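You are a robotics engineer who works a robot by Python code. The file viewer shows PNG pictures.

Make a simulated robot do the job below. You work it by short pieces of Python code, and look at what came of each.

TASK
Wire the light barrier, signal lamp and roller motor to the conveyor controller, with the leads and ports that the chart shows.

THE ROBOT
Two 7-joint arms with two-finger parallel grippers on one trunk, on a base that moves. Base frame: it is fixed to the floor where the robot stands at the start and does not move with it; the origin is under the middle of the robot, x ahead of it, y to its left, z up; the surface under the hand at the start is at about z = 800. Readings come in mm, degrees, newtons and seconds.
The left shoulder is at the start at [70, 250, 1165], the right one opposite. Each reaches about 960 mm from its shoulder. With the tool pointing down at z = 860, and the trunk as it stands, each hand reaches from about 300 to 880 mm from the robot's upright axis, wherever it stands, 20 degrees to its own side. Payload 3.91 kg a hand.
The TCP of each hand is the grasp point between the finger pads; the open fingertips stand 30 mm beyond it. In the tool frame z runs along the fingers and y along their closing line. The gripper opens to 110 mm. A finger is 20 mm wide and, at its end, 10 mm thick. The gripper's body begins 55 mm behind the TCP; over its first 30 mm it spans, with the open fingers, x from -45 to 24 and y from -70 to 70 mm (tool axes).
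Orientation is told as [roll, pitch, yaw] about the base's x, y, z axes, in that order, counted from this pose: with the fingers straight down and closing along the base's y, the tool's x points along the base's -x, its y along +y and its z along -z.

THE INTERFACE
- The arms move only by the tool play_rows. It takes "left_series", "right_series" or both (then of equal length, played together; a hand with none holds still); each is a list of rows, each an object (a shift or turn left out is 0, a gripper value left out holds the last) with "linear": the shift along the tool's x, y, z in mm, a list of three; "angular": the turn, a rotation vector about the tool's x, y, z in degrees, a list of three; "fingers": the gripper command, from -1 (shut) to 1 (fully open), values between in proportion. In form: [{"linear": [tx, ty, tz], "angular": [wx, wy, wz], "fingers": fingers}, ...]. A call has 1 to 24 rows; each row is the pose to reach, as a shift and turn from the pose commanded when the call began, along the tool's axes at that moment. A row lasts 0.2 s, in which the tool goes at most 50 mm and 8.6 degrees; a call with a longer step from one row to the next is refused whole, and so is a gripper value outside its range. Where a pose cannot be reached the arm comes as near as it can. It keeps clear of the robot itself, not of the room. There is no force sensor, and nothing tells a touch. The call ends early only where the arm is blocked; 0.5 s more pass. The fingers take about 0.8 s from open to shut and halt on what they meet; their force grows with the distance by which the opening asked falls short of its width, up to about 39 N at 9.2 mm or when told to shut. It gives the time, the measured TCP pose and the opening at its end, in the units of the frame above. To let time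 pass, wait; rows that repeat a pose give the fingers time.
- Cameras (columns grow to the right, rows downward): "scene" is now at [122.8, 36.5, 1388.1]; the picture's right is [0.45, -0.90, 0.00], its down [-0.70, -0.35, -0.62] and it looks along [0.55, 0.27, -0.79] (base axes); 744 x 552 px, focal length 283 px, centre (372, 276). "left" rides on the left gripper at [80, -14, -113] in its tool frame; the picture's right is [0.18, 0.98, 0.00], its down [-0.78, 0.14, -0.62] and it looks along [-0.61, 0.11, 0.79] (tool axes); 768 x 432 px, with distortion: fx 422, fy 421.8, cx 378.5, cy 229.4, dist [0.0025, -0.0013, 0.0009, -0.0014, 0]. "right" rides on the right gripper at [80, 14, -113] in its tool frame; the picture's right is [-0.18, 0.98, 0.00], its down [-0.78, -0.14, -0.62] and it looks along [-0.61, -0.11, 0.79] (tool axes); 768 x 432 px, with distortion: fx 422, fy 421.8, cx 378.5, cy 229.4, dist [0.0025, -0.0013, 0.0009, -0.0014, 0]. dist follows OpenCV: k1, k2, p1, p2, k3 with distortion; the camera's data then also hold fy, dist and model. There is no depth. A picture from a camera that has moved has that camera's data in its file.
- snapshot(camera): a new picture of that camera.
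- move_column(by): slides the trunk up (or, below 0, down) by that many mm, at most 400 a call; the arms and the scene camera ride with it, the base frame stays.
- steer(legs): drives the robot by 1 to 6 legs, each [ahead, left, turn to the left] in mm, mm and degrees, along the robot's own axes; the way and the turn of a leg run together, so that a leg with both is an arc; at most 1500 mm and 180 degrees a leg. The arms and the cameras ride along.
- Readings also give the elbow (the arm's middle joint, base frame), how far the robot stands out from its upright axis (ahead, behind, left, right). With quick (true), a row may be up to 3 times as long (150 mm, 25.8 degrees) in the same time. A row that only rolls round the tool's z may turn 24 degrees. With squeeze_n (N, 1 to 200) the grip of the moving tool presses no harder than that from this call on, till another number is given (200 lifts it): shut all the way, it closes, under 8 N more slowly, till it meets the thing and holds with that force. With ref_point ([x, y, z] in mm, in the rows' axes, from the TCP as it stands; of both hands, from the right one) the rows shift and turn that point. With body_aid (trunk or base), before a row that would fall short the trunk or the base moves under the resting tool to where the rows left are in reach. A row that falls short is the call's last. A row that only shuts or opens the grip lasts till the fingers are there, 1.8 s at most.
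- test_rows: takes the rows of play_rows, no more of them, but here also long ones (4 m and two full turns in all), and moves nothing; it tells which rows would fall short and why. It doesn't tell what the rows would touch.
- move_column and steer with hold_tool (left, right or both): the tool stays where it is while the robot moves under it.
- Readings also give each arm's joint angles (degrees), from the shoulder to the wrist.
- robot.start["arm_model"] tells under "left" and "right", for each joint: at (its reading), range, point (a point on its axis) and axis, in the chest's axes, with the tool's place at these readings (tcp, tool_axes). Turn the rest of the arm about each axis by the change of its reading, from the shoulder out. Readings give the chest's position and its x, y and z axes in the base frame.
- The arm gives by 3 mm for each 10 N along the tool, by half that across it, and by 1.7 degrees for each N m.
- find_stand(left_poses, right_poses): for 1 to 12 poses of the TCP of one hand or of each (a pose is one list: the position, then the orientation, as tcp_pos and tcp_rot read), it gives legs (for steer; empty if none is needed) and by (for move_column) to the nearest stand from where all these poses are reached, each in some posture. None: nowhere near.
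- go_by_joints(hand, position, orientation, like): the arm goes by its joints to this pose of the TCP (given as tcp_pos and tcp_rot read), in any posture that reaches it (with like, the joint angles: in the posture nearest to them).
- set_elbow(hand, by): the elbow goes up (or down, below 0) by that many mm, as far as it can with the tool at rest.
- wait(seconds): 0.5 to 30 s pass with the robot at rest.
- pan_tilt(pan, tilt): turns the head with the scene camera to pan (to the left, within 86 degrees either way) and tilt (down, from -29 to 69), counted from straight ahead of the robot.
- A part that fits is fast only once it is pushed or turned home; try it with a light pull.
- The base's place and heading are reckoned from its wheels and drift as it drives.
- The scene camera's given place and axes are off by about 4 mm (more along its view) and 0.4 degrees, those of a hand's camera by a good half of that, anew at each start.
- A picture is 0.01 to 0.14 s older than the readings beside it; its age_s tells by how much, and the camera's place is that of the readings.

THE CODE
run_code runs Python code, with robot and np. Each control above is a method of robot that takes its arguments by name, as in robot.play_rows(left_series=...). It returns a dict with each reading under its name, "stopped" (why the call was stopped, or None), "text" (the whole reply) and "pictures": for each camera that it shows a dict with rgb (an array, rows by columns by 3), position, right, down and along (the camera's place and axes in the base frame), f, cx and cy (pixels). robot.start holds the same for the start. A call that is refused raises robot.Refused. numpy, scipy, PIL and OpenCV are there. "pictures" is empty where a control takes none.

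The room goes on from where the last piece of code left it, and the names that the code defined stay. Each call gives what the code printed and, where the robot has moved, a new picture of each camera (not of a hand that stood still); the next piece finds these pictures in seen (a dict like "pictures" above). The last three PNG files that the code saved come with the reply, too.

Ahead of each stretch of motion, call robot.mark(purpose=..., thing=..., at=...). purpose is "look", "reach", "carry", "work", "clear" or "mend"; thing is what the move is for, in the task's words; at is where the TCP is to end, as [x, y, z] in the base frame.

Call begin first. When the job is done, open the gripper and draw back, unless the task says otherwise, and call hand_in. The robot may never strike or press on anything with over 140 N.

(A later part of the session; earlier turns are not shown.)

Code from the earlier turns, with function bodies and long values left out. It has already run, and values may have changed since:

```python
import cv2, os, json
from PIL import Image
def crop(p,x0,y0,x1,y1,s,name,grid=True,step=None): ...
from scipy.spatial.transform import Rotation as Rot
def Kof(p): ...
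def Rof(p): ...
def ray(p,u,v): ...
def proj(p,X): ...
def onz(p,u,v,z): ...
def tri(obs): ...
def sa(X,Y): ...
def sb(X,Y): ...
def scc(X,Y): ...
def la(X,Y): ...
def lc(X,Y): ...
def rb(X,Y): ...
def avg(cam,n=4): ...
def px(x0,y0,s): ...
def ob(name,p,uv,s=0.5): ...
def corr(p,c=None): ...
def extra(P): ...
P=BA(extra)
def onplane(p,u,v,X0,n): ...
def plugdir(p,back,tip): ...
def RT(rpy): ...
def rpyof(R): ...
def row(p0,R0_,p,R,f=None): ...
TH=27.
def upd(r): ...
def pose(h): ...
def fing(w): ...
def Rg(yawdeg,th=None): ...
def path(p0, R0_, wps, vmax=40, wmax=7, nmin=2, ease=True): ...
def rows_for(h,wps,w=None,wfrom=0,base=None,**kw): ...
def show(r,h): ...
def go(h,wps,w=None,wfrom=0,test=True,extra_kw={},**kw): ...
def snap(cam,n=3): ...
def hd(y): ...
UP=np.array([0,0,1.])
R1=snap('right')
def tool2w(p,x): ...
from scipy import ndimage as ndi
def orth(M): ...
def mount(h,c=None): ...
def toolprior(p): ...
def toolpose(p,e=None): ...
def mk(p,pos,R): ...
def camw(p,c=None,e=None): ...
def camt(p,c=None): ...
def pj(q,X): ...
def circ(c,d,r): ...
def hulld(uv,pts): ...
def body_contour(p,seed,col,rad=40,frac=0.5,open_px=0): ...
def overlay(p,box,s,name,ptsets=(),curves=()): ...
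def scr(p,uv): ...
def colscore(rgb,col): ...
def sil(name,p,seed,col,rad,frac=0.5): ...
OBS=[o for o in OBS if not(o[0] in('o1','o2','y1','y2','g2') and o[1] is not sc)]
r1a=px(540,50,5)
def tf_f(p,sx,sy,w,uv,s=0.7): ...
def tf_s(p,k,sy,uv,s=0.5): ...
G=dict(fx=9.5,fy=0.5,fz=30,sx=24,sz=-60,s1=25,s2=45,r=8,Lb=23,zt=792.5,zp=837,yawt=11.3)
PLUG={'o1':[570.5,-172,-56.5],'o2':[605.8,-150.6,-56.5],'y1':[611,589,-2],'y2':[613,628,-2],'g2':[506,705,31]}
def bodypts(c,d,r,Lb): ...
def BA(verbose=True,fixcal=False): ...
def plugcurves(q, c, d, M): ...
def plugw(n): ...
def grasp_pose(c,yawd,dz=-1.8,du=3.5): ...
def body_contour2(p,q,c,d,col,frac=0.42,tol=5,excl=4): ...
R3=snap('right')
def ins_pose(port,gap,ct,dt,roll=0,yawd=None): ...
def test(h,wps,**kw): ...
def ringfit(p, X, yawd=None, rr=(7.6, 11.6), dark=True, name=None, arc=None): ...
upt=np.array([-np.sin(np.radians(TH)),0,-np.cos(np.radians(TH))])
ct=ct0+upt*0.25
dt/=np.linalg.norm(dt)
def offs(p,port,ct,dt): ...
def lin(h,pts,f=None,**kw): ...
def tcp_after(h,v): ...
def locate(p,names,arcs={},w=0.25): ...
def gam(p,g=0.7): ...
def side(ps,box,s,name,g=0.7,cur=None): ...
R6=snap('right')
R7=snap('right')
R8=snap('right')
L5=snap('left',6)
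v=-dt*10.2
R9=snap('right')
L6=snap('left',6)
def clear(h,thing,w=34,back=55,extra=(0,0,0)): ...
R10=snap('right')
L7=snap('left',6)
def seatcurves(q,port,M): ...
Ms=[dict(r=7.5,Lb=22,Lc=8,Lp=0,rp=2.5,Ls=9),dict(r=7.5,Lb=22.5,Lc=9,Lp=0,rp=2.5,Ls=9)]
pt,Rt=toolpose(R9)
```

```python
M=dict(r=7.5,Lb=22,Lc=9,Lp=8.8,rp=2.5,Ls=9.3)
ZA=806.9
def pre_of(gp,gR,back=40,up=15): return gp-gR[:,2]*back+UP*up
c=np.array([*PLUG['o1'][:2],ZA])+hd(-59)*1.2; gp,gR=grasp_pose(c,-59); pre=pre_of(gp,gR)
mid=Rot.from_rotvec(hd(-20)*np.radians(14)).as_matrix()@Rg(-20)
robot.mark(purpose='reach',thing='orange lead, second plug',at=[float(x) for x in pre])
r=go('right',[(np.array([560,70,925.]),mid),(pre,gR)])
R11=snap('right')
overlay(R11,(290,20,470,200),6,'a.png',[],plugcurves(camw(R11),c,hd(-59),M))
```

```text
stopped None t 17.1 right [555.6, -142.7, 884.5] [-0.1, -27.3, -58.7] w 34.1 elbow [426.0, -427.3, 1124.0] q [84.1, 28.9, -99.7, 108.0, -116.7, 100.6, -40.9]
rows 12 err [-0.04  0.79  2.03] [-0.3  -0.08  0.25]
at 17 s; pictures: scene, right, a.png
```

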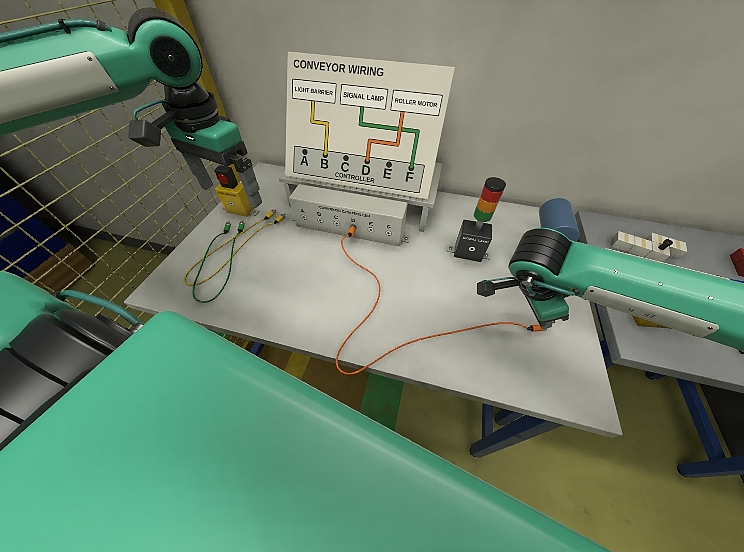

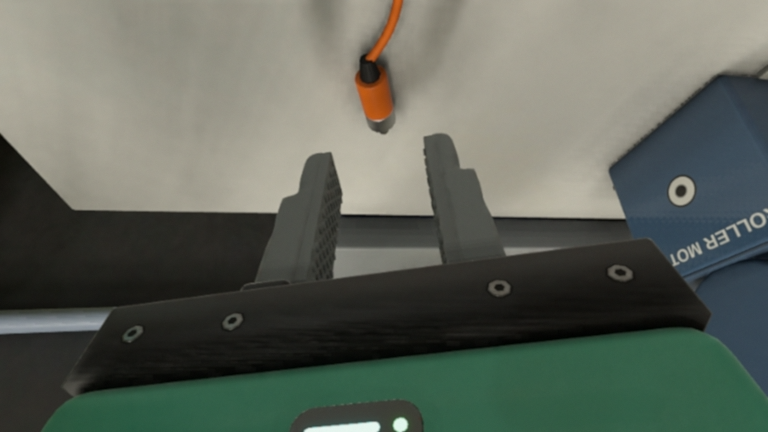

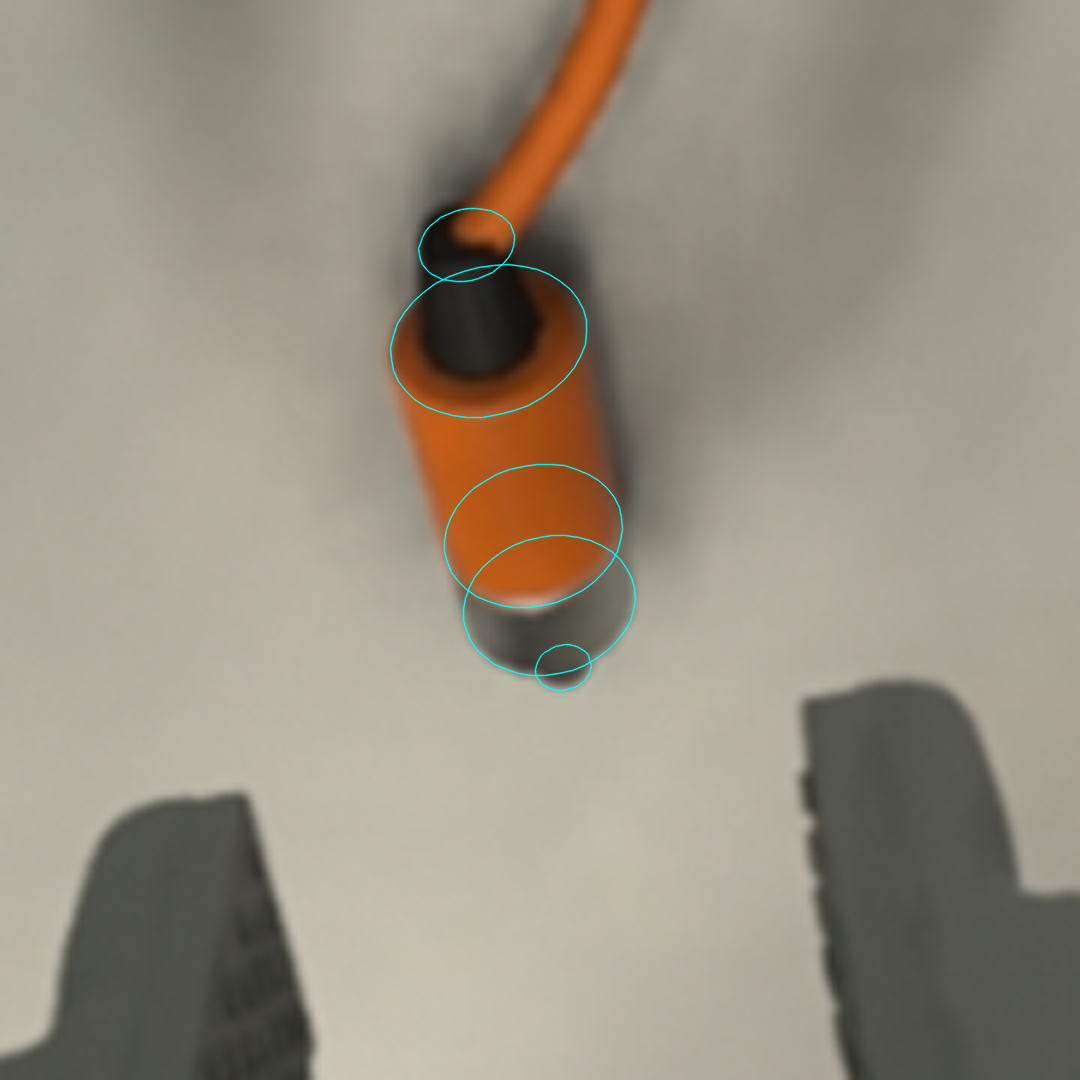

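```python
uv,rad,cc,im=ringfit(R11,P['motor']); print(uv,rad,cc); ob('motor',R11,uv,0.3)
OBS=[o for o in OBS if not(o[0]=='motor' and o[1] is R1)]; ob('motor',R1,ringfit(R1,P['motor'])[0],0.3)
c=c-hd(-59)*0.3+hd(31)*(-0.2); gp,gR=grasp_pose(c,-59)
robot.mark(purpose='reach',thing='orange lead, second plug',at=[float(x) for x in gp])
r=go('right',[(gp,gR)],base=toolpose(R11),vmax=25)
R12=snap('right'); pt,Rt=toolpose(R12); print('plug in tool',Rt.T@(c-pt))
r=robot.play_rows(right_series=[{'fingers':-1}]); upd(r); show(r,'right')
R13=snap('right')
dt=np.array([-np.cos(np.radians(TH)),0,np.sin(np.radians(TH))])
ct=np.array([2.3,0,26.8]); ctref=np.array([2.59,-0.05,28.23])
Image.fromarray(np.hstack([overlay(gam(R3),(348,112,410,216),9,None,[],plugcurves(camt(R3),ctref,dt,M)),overlay(gam(R13),(348,112,410,216),9,None,[],plugcurves(camt(R13),ct,dt,M))])).save('a.png')
```

```text
[680.74 190.54] 7.92026604382196 [-0.16  0.11]
stopped None t 18.1 right [564.0, -157.6, 831.8] [-0.5, -26.9, -58.7] w 34.1 elbow [419.1, -430.3, 1099.0] q [80.3, 29.7, -102.4, 104.7, -121.0, 95.7, -42.2]
rows 3 err [-0.67  1.3  -0.03] [-0.14  0.43  0.07]
plug in tool [ 1.67 -0.02 26.72]
stopped None t 18.7 right [564.2, -157.5, 832.3] [-0.1, -26.9, -59.0] w 13.4 elbow [419.1, -430.3, 1099.0] q [80.3, 29.7, -102.4, 104.7, -121.1, 95.7, -41.9]
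at 19 s; pictures: scene, right, a.png
```

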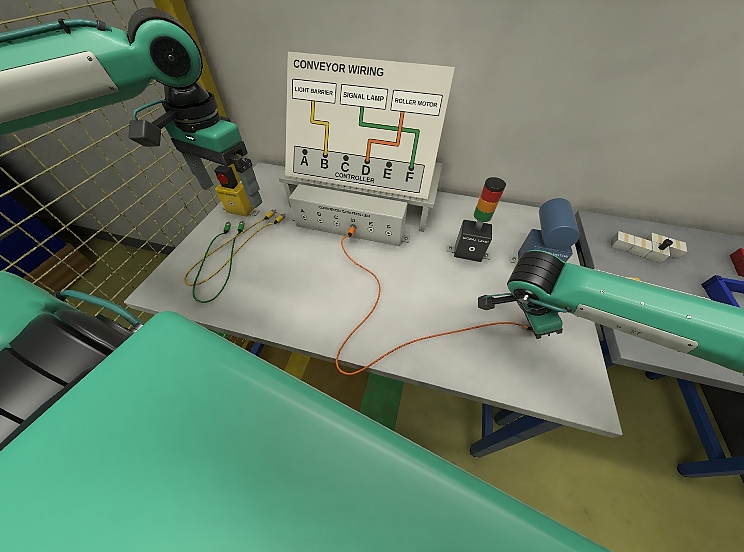

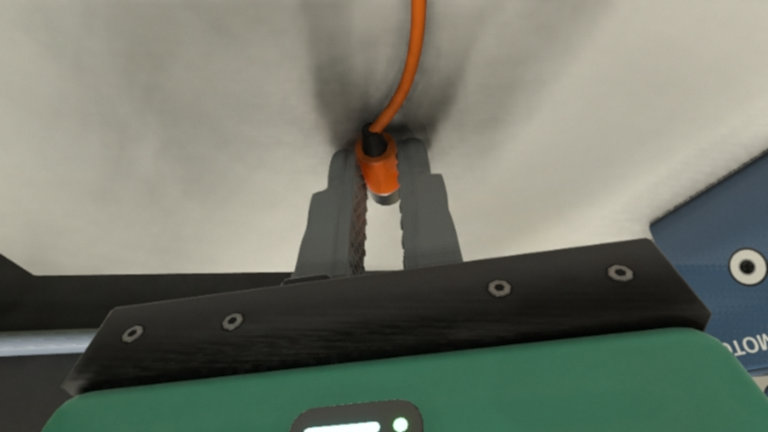

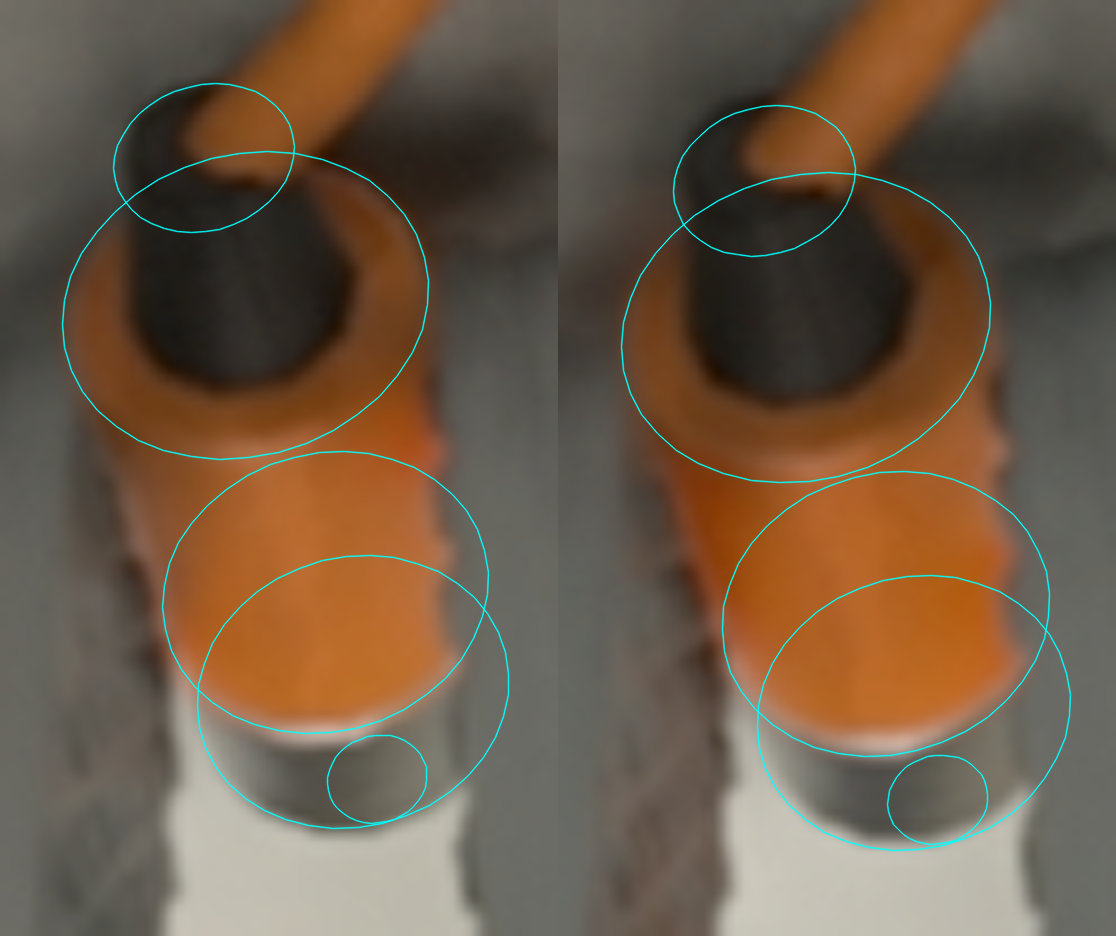

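```python
ob('motor',R13,ringfit(R13,P['motor'])[0],0.3)
BA(False); print(P['motor'],P['D'],G['yawt'])
a=onz(camw(R1),*r1a(440,243),799.5);b=onz(camw(R1),*r1a(20,640),799.5);d=a-b;print(a,b,np.degrees(np.arctan2(-d[0],d[1])))
YT=11.4
TIP=28.8; SEAT=21.0
def ins_pose(port,gap,ct,dt,roll=0,yawd=None):
    y=YT if yawd is None else yawd
    pitch=np.degrees(np.arctan2(dt[2],-dt[0]))
    R=Rot.from_rotvec(hd(y)*np.radians(roll)).as_matrix()@Rg(y,pitch); tip=ct+dt*TIP
    return np.array(port)-hd(y)*gap-R@tip,R
def offs(p,port,ct,dt):
    pt,Rt=toolpose(p); v=Rt.T@(port-pt)-ct; s=v@dt; e=v-s*dt
    return s-TIP,e
ct=np.array([2.7,0.05,27.05])
ep,eR=ins_pose(P['motor'],25,ct,dt); print(ep)
print(test('right',[(ep,eR),(ep+hd(YT)*50,eR)]))
robot.mark(purpose='carry',thing='orange lead to the roller motor',at=[float(x) for x in ep])
r=go('right',[(np.array([580,-162,868.]),Rg(-45)),(ep,eR)])
R14=snap('right')
overlay(gam(R14),(330,100,440,260),7,'a.png',[pj(camw(R14),P['motor'])],plugcurves(camt(R14),ct,dt,M))
```

```text
[ 743.56 -149.69  844.5 ] [643.65 344.78 844.06] 11.43335135072848
[ 739.14 -110.97  799.5 ] [ 754.28 -189.47  799.5 ] 10.915377536528037
[ 681.15 -162.32  869.83]
every row is in reach
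stopped None t 21.2 right [681.2, -165.2, 869.6] [0.0, -26.8, 11.2] w 13.4 elbow [396.9, -476.4, 1147.5] q [87.7, 37.6, -105.2, 96.6, -117.7, 57.5, -121.3]
rows 11 err [ 0.05 -2.88 -0.23] [-0.04  0.2  -0.2 ]
at 21 s; pictures: scene, right, a.png
```

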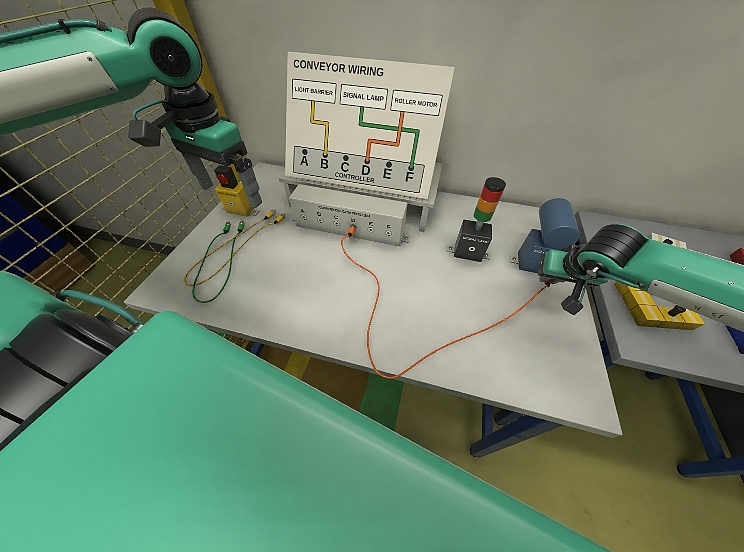

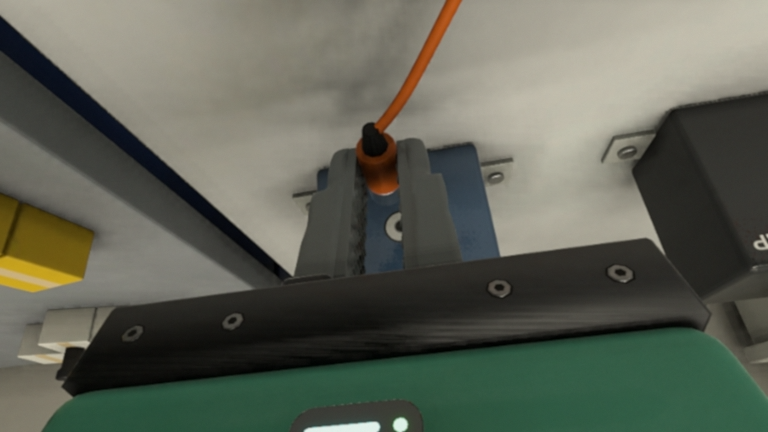

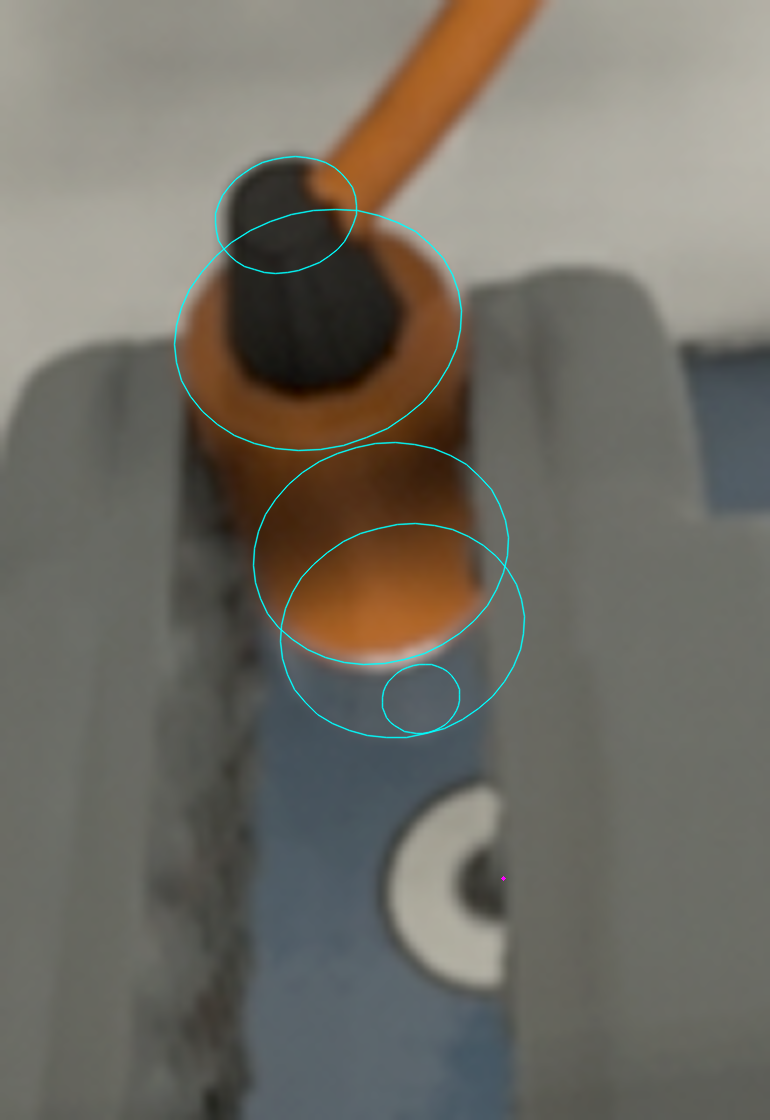

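```python
uv,rad,cc,im=ringfit(R14,P['motor'],arc=(-88,88)); print(uv,rad,cc); Image.fromarray(im).resize((700,700)).save('a.png')
ob('motor',R14,uv,0.3)
print(pj(camw(R14),P['s2']))
crop(R14,470,135,530,200,12,'b.png')
BA(False); print(P['motor'],R14['e'],offs(R14,P['motor'],ct,dt), ringfit(R14,P['motor'],arc=(-88,88))[:3])
```

```text
[401.12 225.76] 7.89498735815415 [0.16 0.37]
[494.24 176.73]
[ 743.76 -149.77  844.5 ] [-0.11  0.03 -0.22 -0.    0.   -0.  ] (np.float64(25.315529987683316), array([-0.68,  2.2 , -1.34])) (array([401.12, 225.78]), np.float64(7.90479469200928), array([0.  , 0.02]))
at 21 s; pictures: a.png, b.png
```

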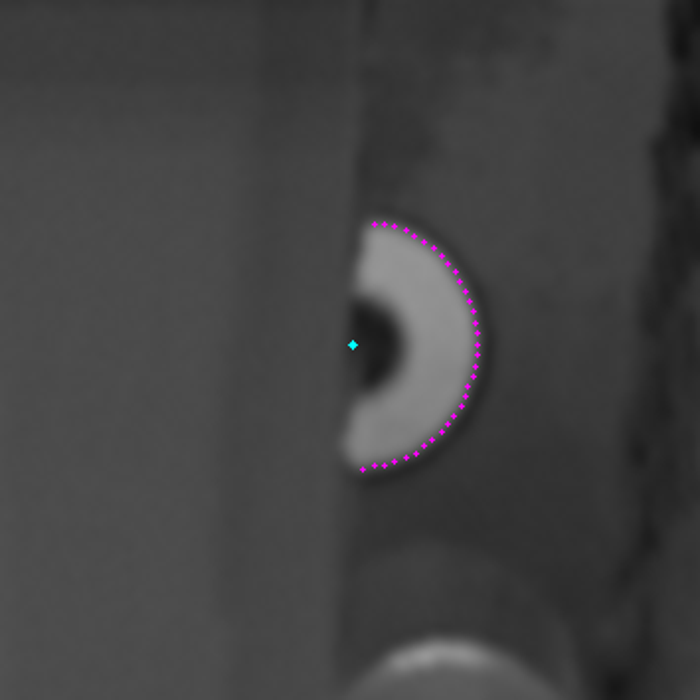

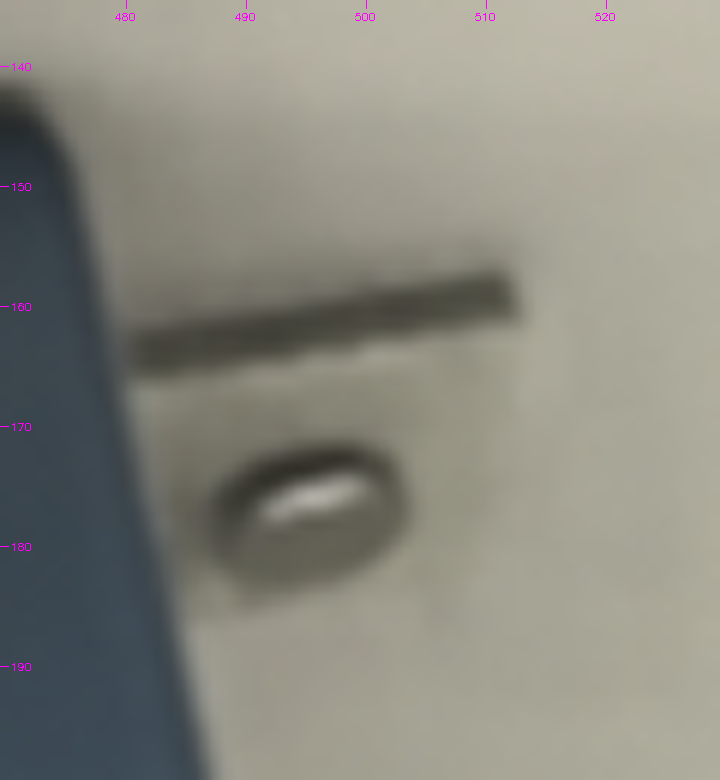

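```python
gap,e=offs(R14,P['motor'],ct,dt); CMD=gap+4.5
v=e+dt*CMD
robot.mark(purpose='carry',thing='orange lead to the roller motor',at=tcp_after('right',v))
r=lin('right',[e*.6+dt*7,e+dt*15,e+dt*(gap-4),e+dt*(gap-1),e+dt*(gap+2),v])
R15=snap('right')
print(offs(R15,P['motor'],ct,dt))
side([R14,R15,R6],(348,112,410,226),8,'a.png')
overlay(gam(R15),(330,100,440,260),7,'b.png',[pj(camw(R15),P['motor'])],[pj(camw(R15),circ(P['motor'],hd(YT),8))]+plugcurves(camt(R15),ct,dt,M))
```

```text
stopped None t 23.1 right [709.1, -157.5, 870.8] [-0.1, -26.7, 11.4] w 13.4 elbow [410.5, -459.7, 1142.9] q [87.5, 34.7, -104.4, 90.7, -114.8, 56.7, -125.3]
(np.float64(-2.1731125703954035), array([0.17, 0.44, 0.34]))
at 23 s; pictures: scene, right, a.png, b.png
```

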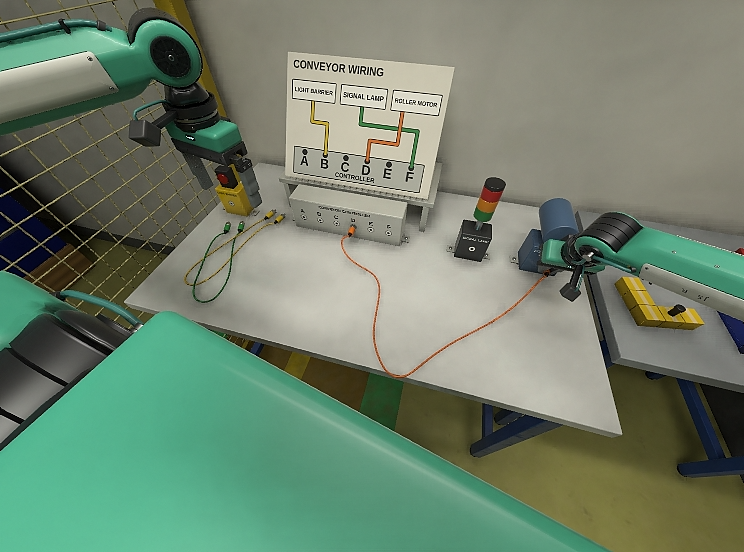

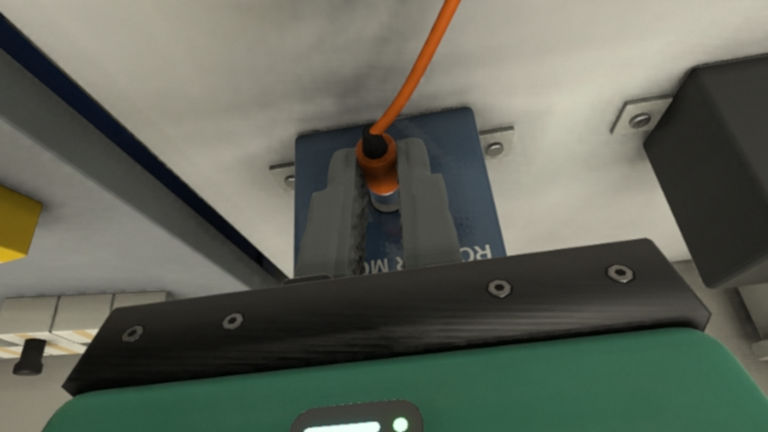

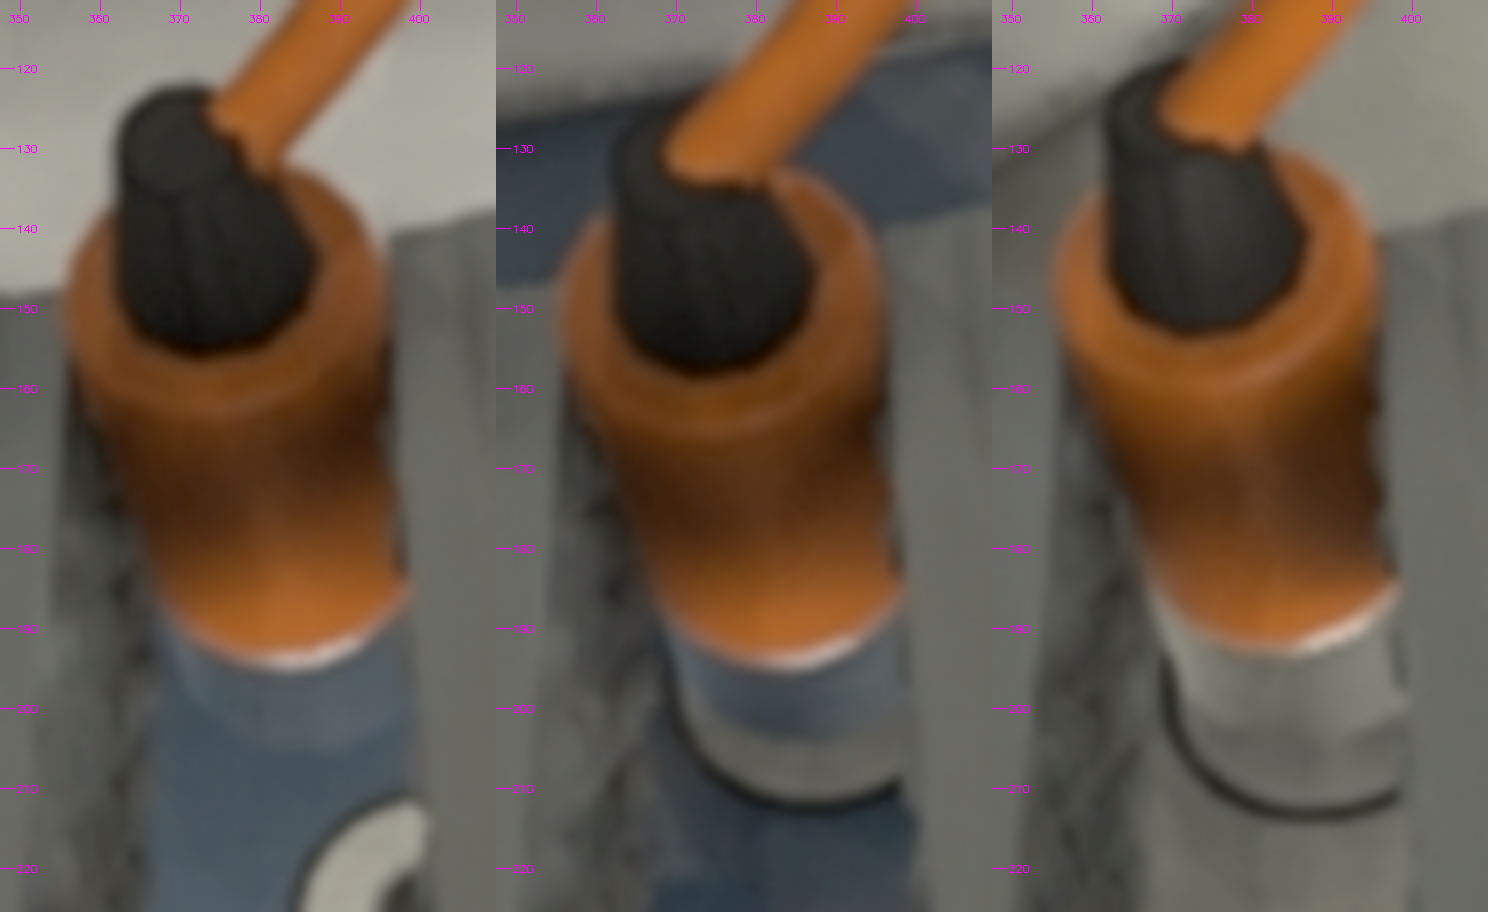

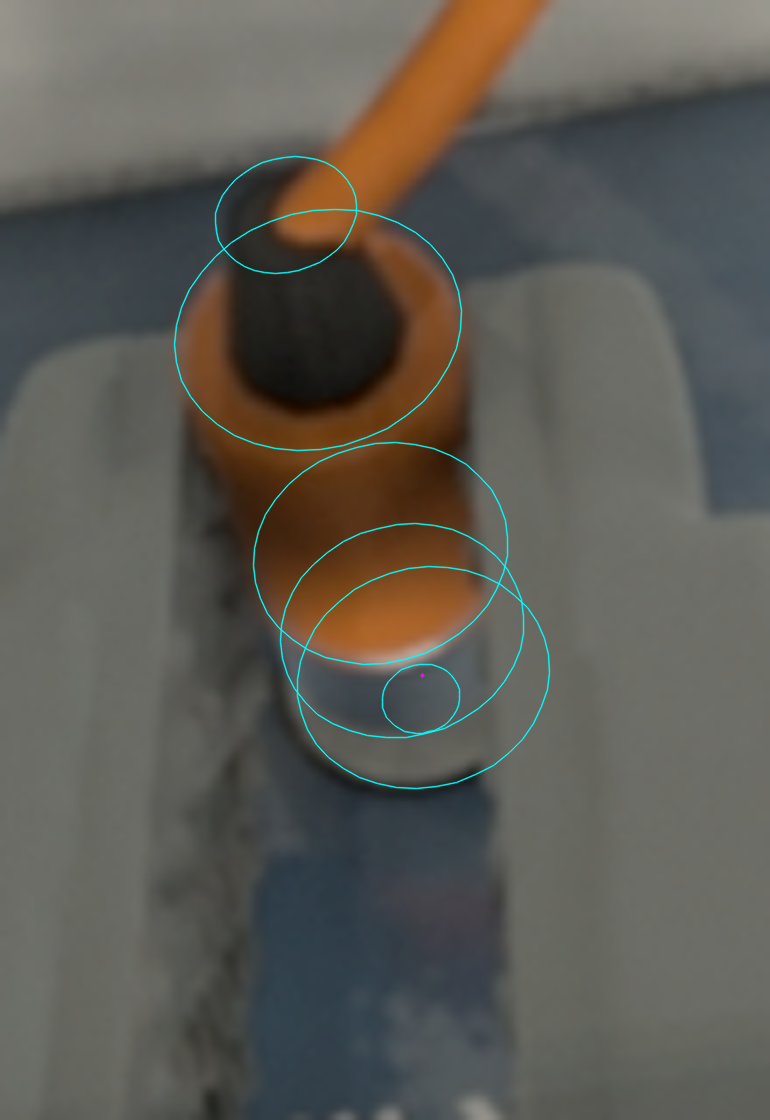

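```python
dv=-upt*0.7+np.array([0,-0.15,0])
v=dt*13.5+dv
robot.mark(purpose='work',thing='press the orange plug into the roller motor',at=tcp_after('right',dt*4))
r=lin('right',[dt*3.5+dv,dt*7+dv,dt*10.5+dv,v])
R16=snap('right')
print(offs(R16,P['motor'],ct,dt))
side([R15,R16,R8],(348,112,410,226),8,'a.png')
```

```text
stopped None t 24.2 right [714.7, -156.0, 869.9] [-0.1, -25.8, 11.4] w 13.4 elbow [412.4, -453.9, 1142.9] q [87.3, 33.3, -104.1, 87.9, -112.8, 57.0, -127.4]
(np.float64(-8.195526529230793), array([-0.33, -0.27, -0.65]))
at 24 s; pictures: scene, right, a.png
```

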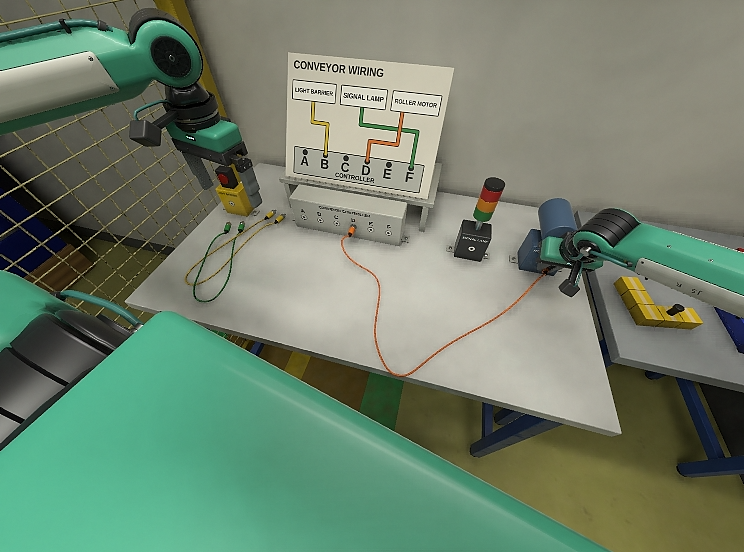

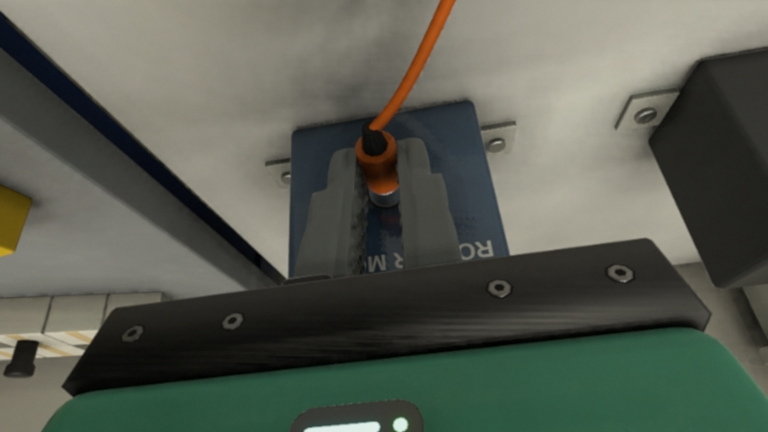

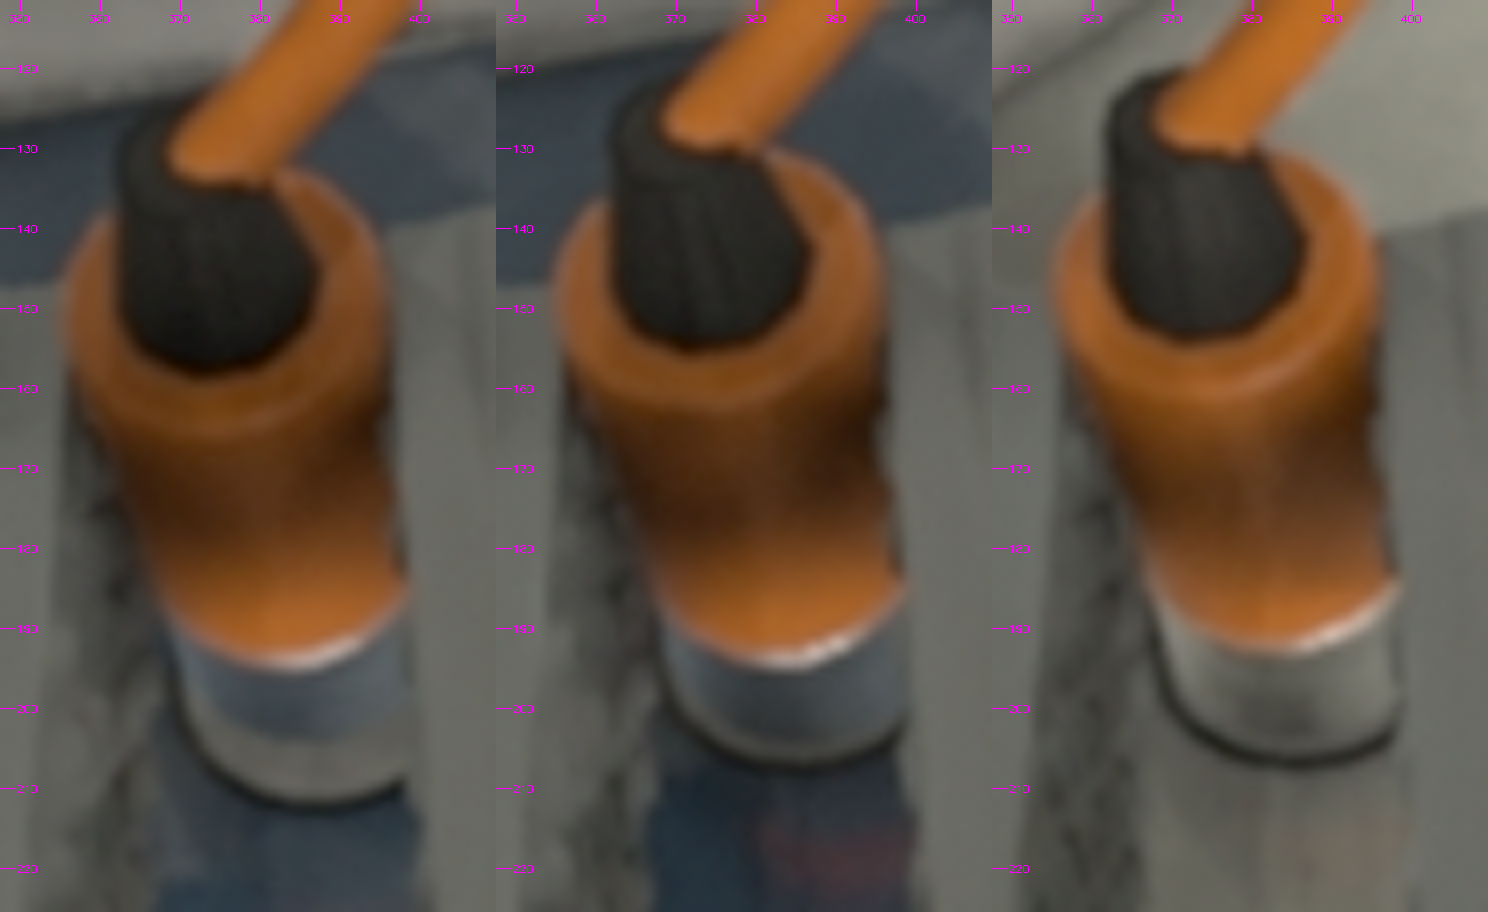

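```python
import matplotlib; matplotlib.use('Agg'); import matplotlib.pyplot as plt
def prof(p,a,b,wd=3):
    a=np.array(a,float);b=np.array(b,float);t=np.linspace(0,1,300); n=np.array([1,0.])
    o=[np.stack([ndi.map_coordinates(p['rgb'][...,k].astype(float),[(a[1]+(b[1]-a[1])*t),(a[0]+(b[0]-a[0])*t)+j],order=3) for k in range(3)],-1) for j in np.linspace(-wd,wd,5)]
    return a[1]+(b[1]-a[1])*t,np.mean(o,0)
fig,ax=plt.subplots(5,1,figsize=(11,12),sharex=True)
for A,(nm,p) in zip(ax,[('R7',R7),('R8',R8),('R9',R9),('R15',R15),('R16',R16)]):
    y,v=prof(p,(380.5,180),(386.5,220),2)
    for k,cn in enumerate('rgb'): A.plot(y,v[:,k],cn)
    A.set_title(nm); A.grid(True); A.set_xticks(range(180,221,2))
plt.tight_layout(); plt.savefig('a.png',dpi=90); plt.close()
```

```text
Traceback (most recent call last):
  File "code39", line 2, in <module>
    import matplotlib; matplotlib.use('Agg'); import matplotlib.pyplot as plt
    ^^^^^^^^^^^^^^^^^
ModuleNotFoundError: No module named 'matplotlib'
at 24 s; pictures: none, as the robot has not moved
```

```python
def prof(p,a,b,wd=3):
    a=np.array(a,float);b=np.array(b,float);t=np.linspace(0,1,401)
    o=[np.stack([ndi.map_coordinates(p['rgb'][...,k].astype(float),[(a[1]+(b[1]-a[1])*t),(a[0]+(b[0]-a[0])*t)+j],order=3) for k in range(3)],-1) for j in np.linspace(-wd,wd,5)]
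    return a[1]+(b[1]-a[1])*t,np.mean(o,0)
def plotprof(items,a,b,name):
    H=200;im=np.full((H*len(items),1240,3),255,np.uint8)
    for i,(nm,p) in enumerate(items):
        y,v=prof(p,a,b,2); X=((y-y[0])/(y[-1]-y[0])*1200+20).astype(int)
        for yy in range(int(y[0]),int(y[-1])+1,2):
            x=int((yy-y[0])/(y[-1]-y[0])*1200+20); cv2.line(im,(x,i*H),(x,i*H+H-1),(220,220,220),1); cv2.putText(im,str(yy),(x-12,i*H+H-3),0,.4,(0,0,0),1)
        for k,cn in enumerate([(255,0,0),(0,160,0),(0,0,255)]): cv2.polylines(im,[np.c_[X,i*H+H-15-v[:,k]*0.8].astype(np.int32)],False,cn,1,cv2.LINE_AA)
        cv2.putText(im,nm,(1100,i*H+20),0,.6,(0,0,0),1)
    Image.fromarray(im).save(name)
plotprof([('R3',R3),('R7',R7),('R8',R8),('R9',R9),('R13',R13),('R15',R15),('R16',R16)],(381.5,180),(387.5,220),'a.png')
```

```text
at 24 s; pictures: a.png
```

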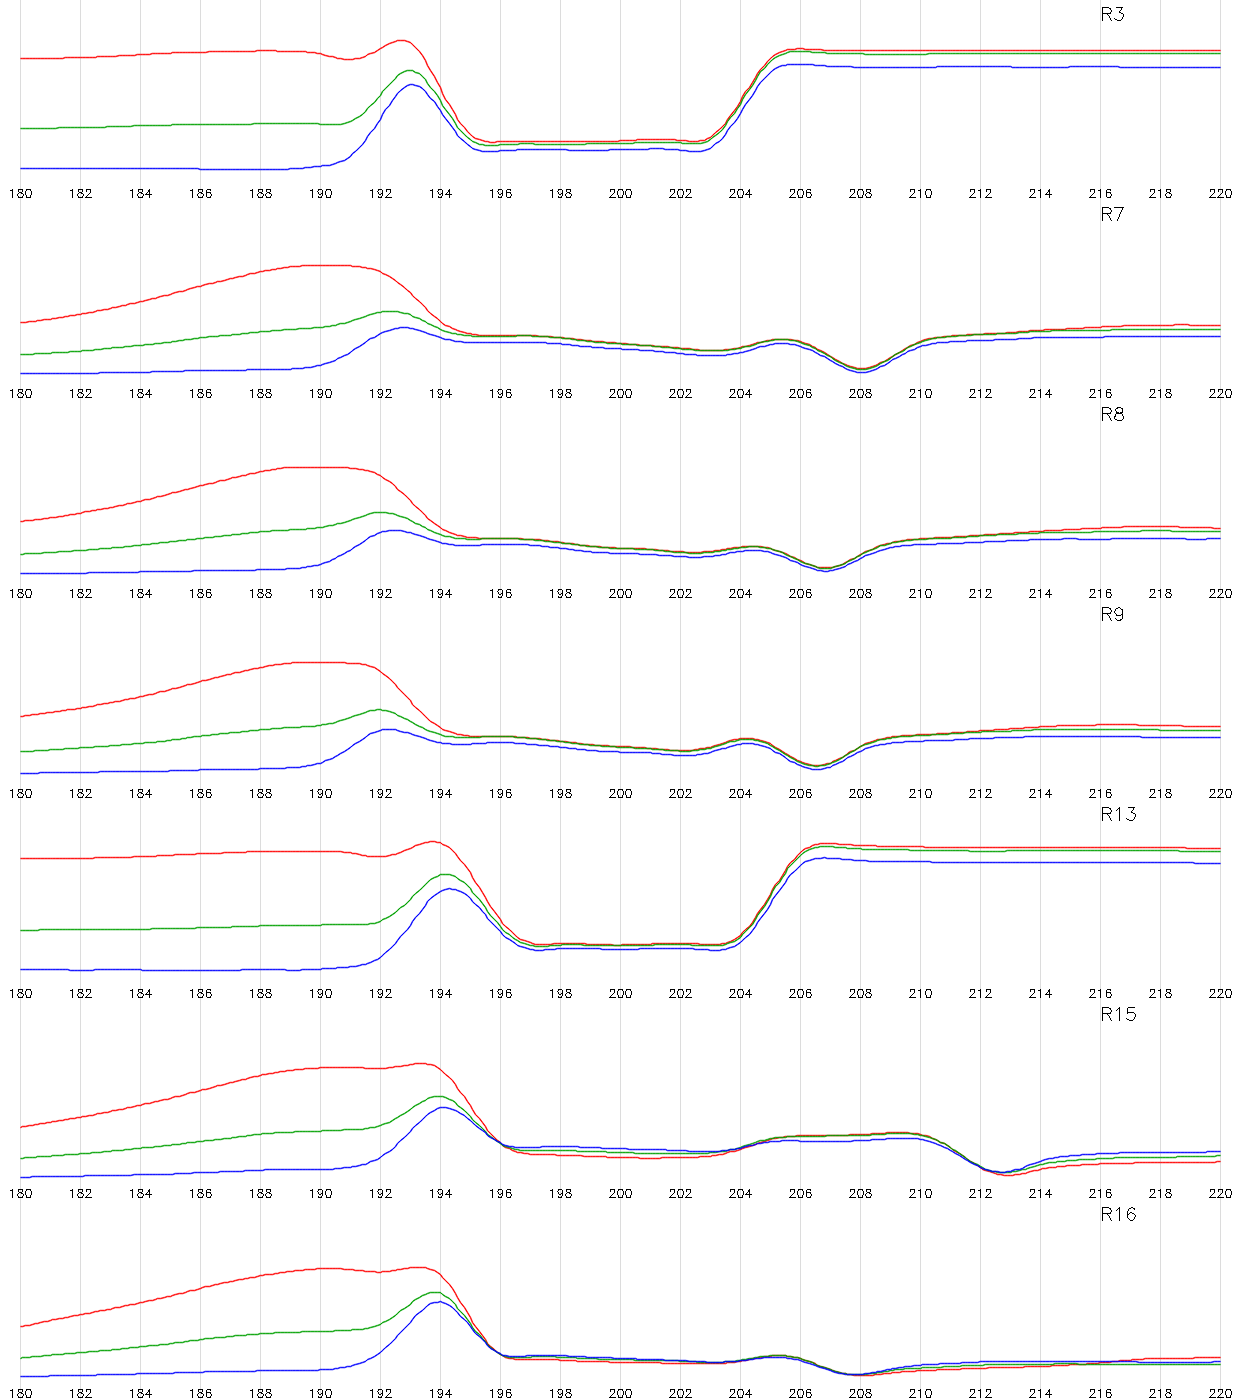

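```python
robot.mark(purpose='work',thing='light pull on the orange plug in the roller motor',at=tcp_after('right',-dt*1))
r=lin('right',[-dt*6,-dt*10,-dt*12])
R17=snap('right')
print(offs(R17,P['motor'],ct,dt))
side([R16,R17,R9],(348,112,410,226),8,'a.png')
```

```text
stopped None t 24.9 right [714.4, -156.3, 870.4] [-0.1, -26.8, 11.4] w 13.4 elbow [414.1, -456.7, 1142.3] q [87.3, 34.2, -104.2, 89.7, -114.8, 56.6, -125.6]
(np.float64(-8.58646548439254), array([-0.23,  0.44, -0.46]))
at 25 s; pictures: scene, a.png
```

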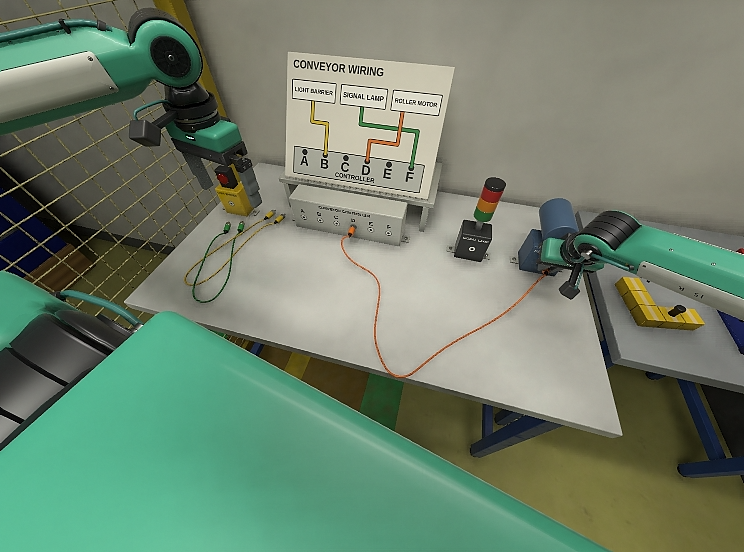

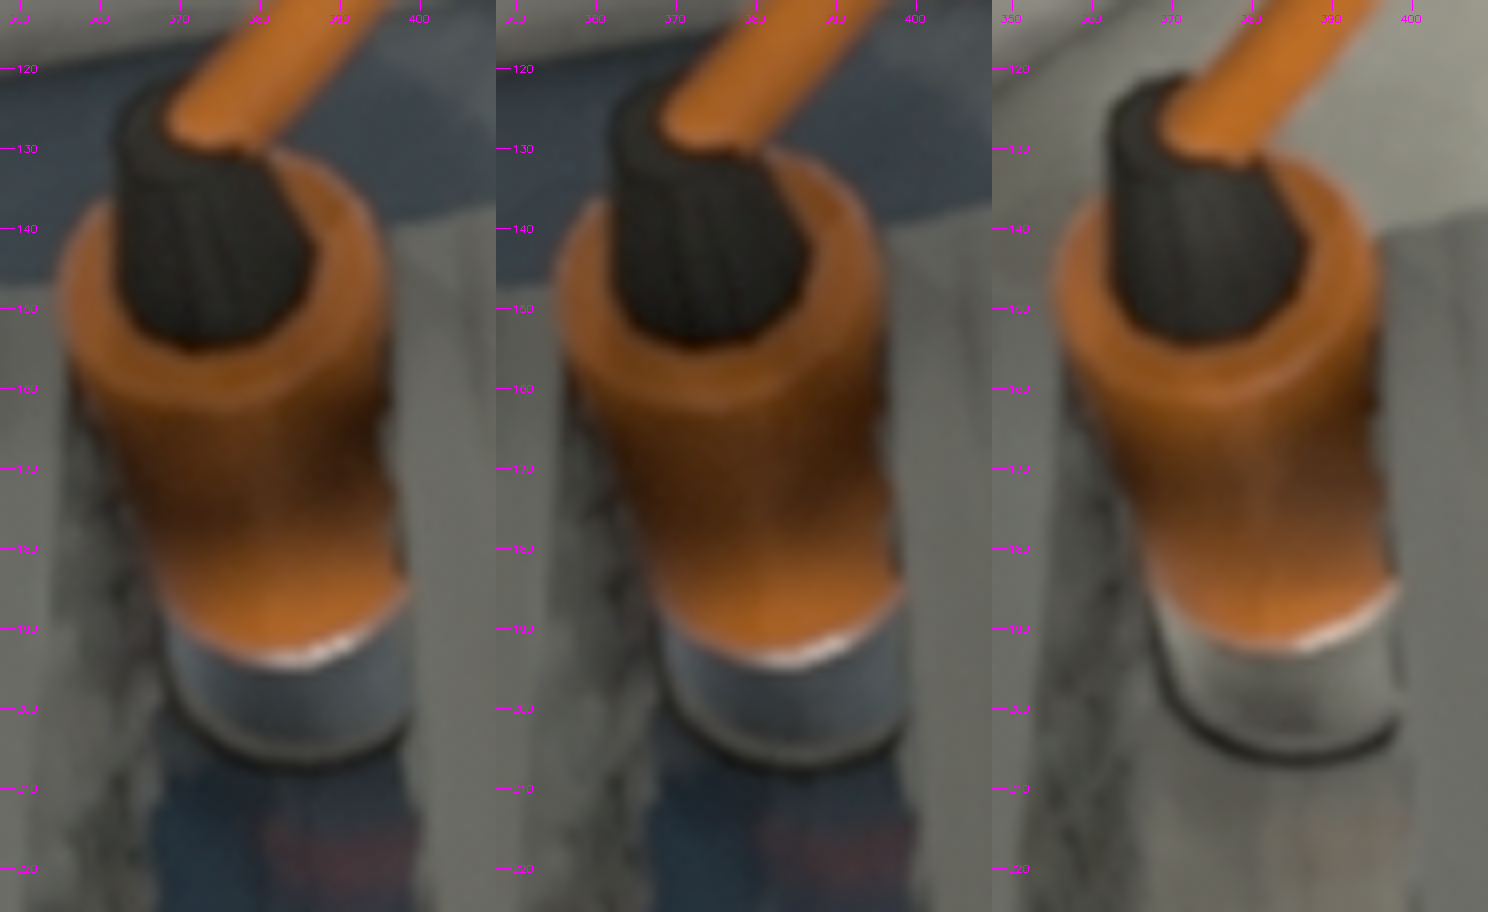

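```python
r=clear('right','orange plug in the roller motor')
R18=snap('right')
side([R10,R18],(352,60,412,155),11,'a.png',g=0.8)
plotprof([('R10',R10),('R18',R18)],(381,115),(388,155),'b.png')
sc2=snap('scene',4); L8=snap('left',3)
crop(L8,420,0,680,260,4,'c.png')
```

```text
stopped None t 26.4 right [687.0, -162.7, 919.5] [0.4, -26.9, 11.1] w 34.5 elbow [398.6, -480.2, 1167.8] q [91.3, 38.1, -102.6, 97.2, -112.8, 60.9, -124.2]
at 26 s; pictures: scene, right, a.png, b.png, c.png
```

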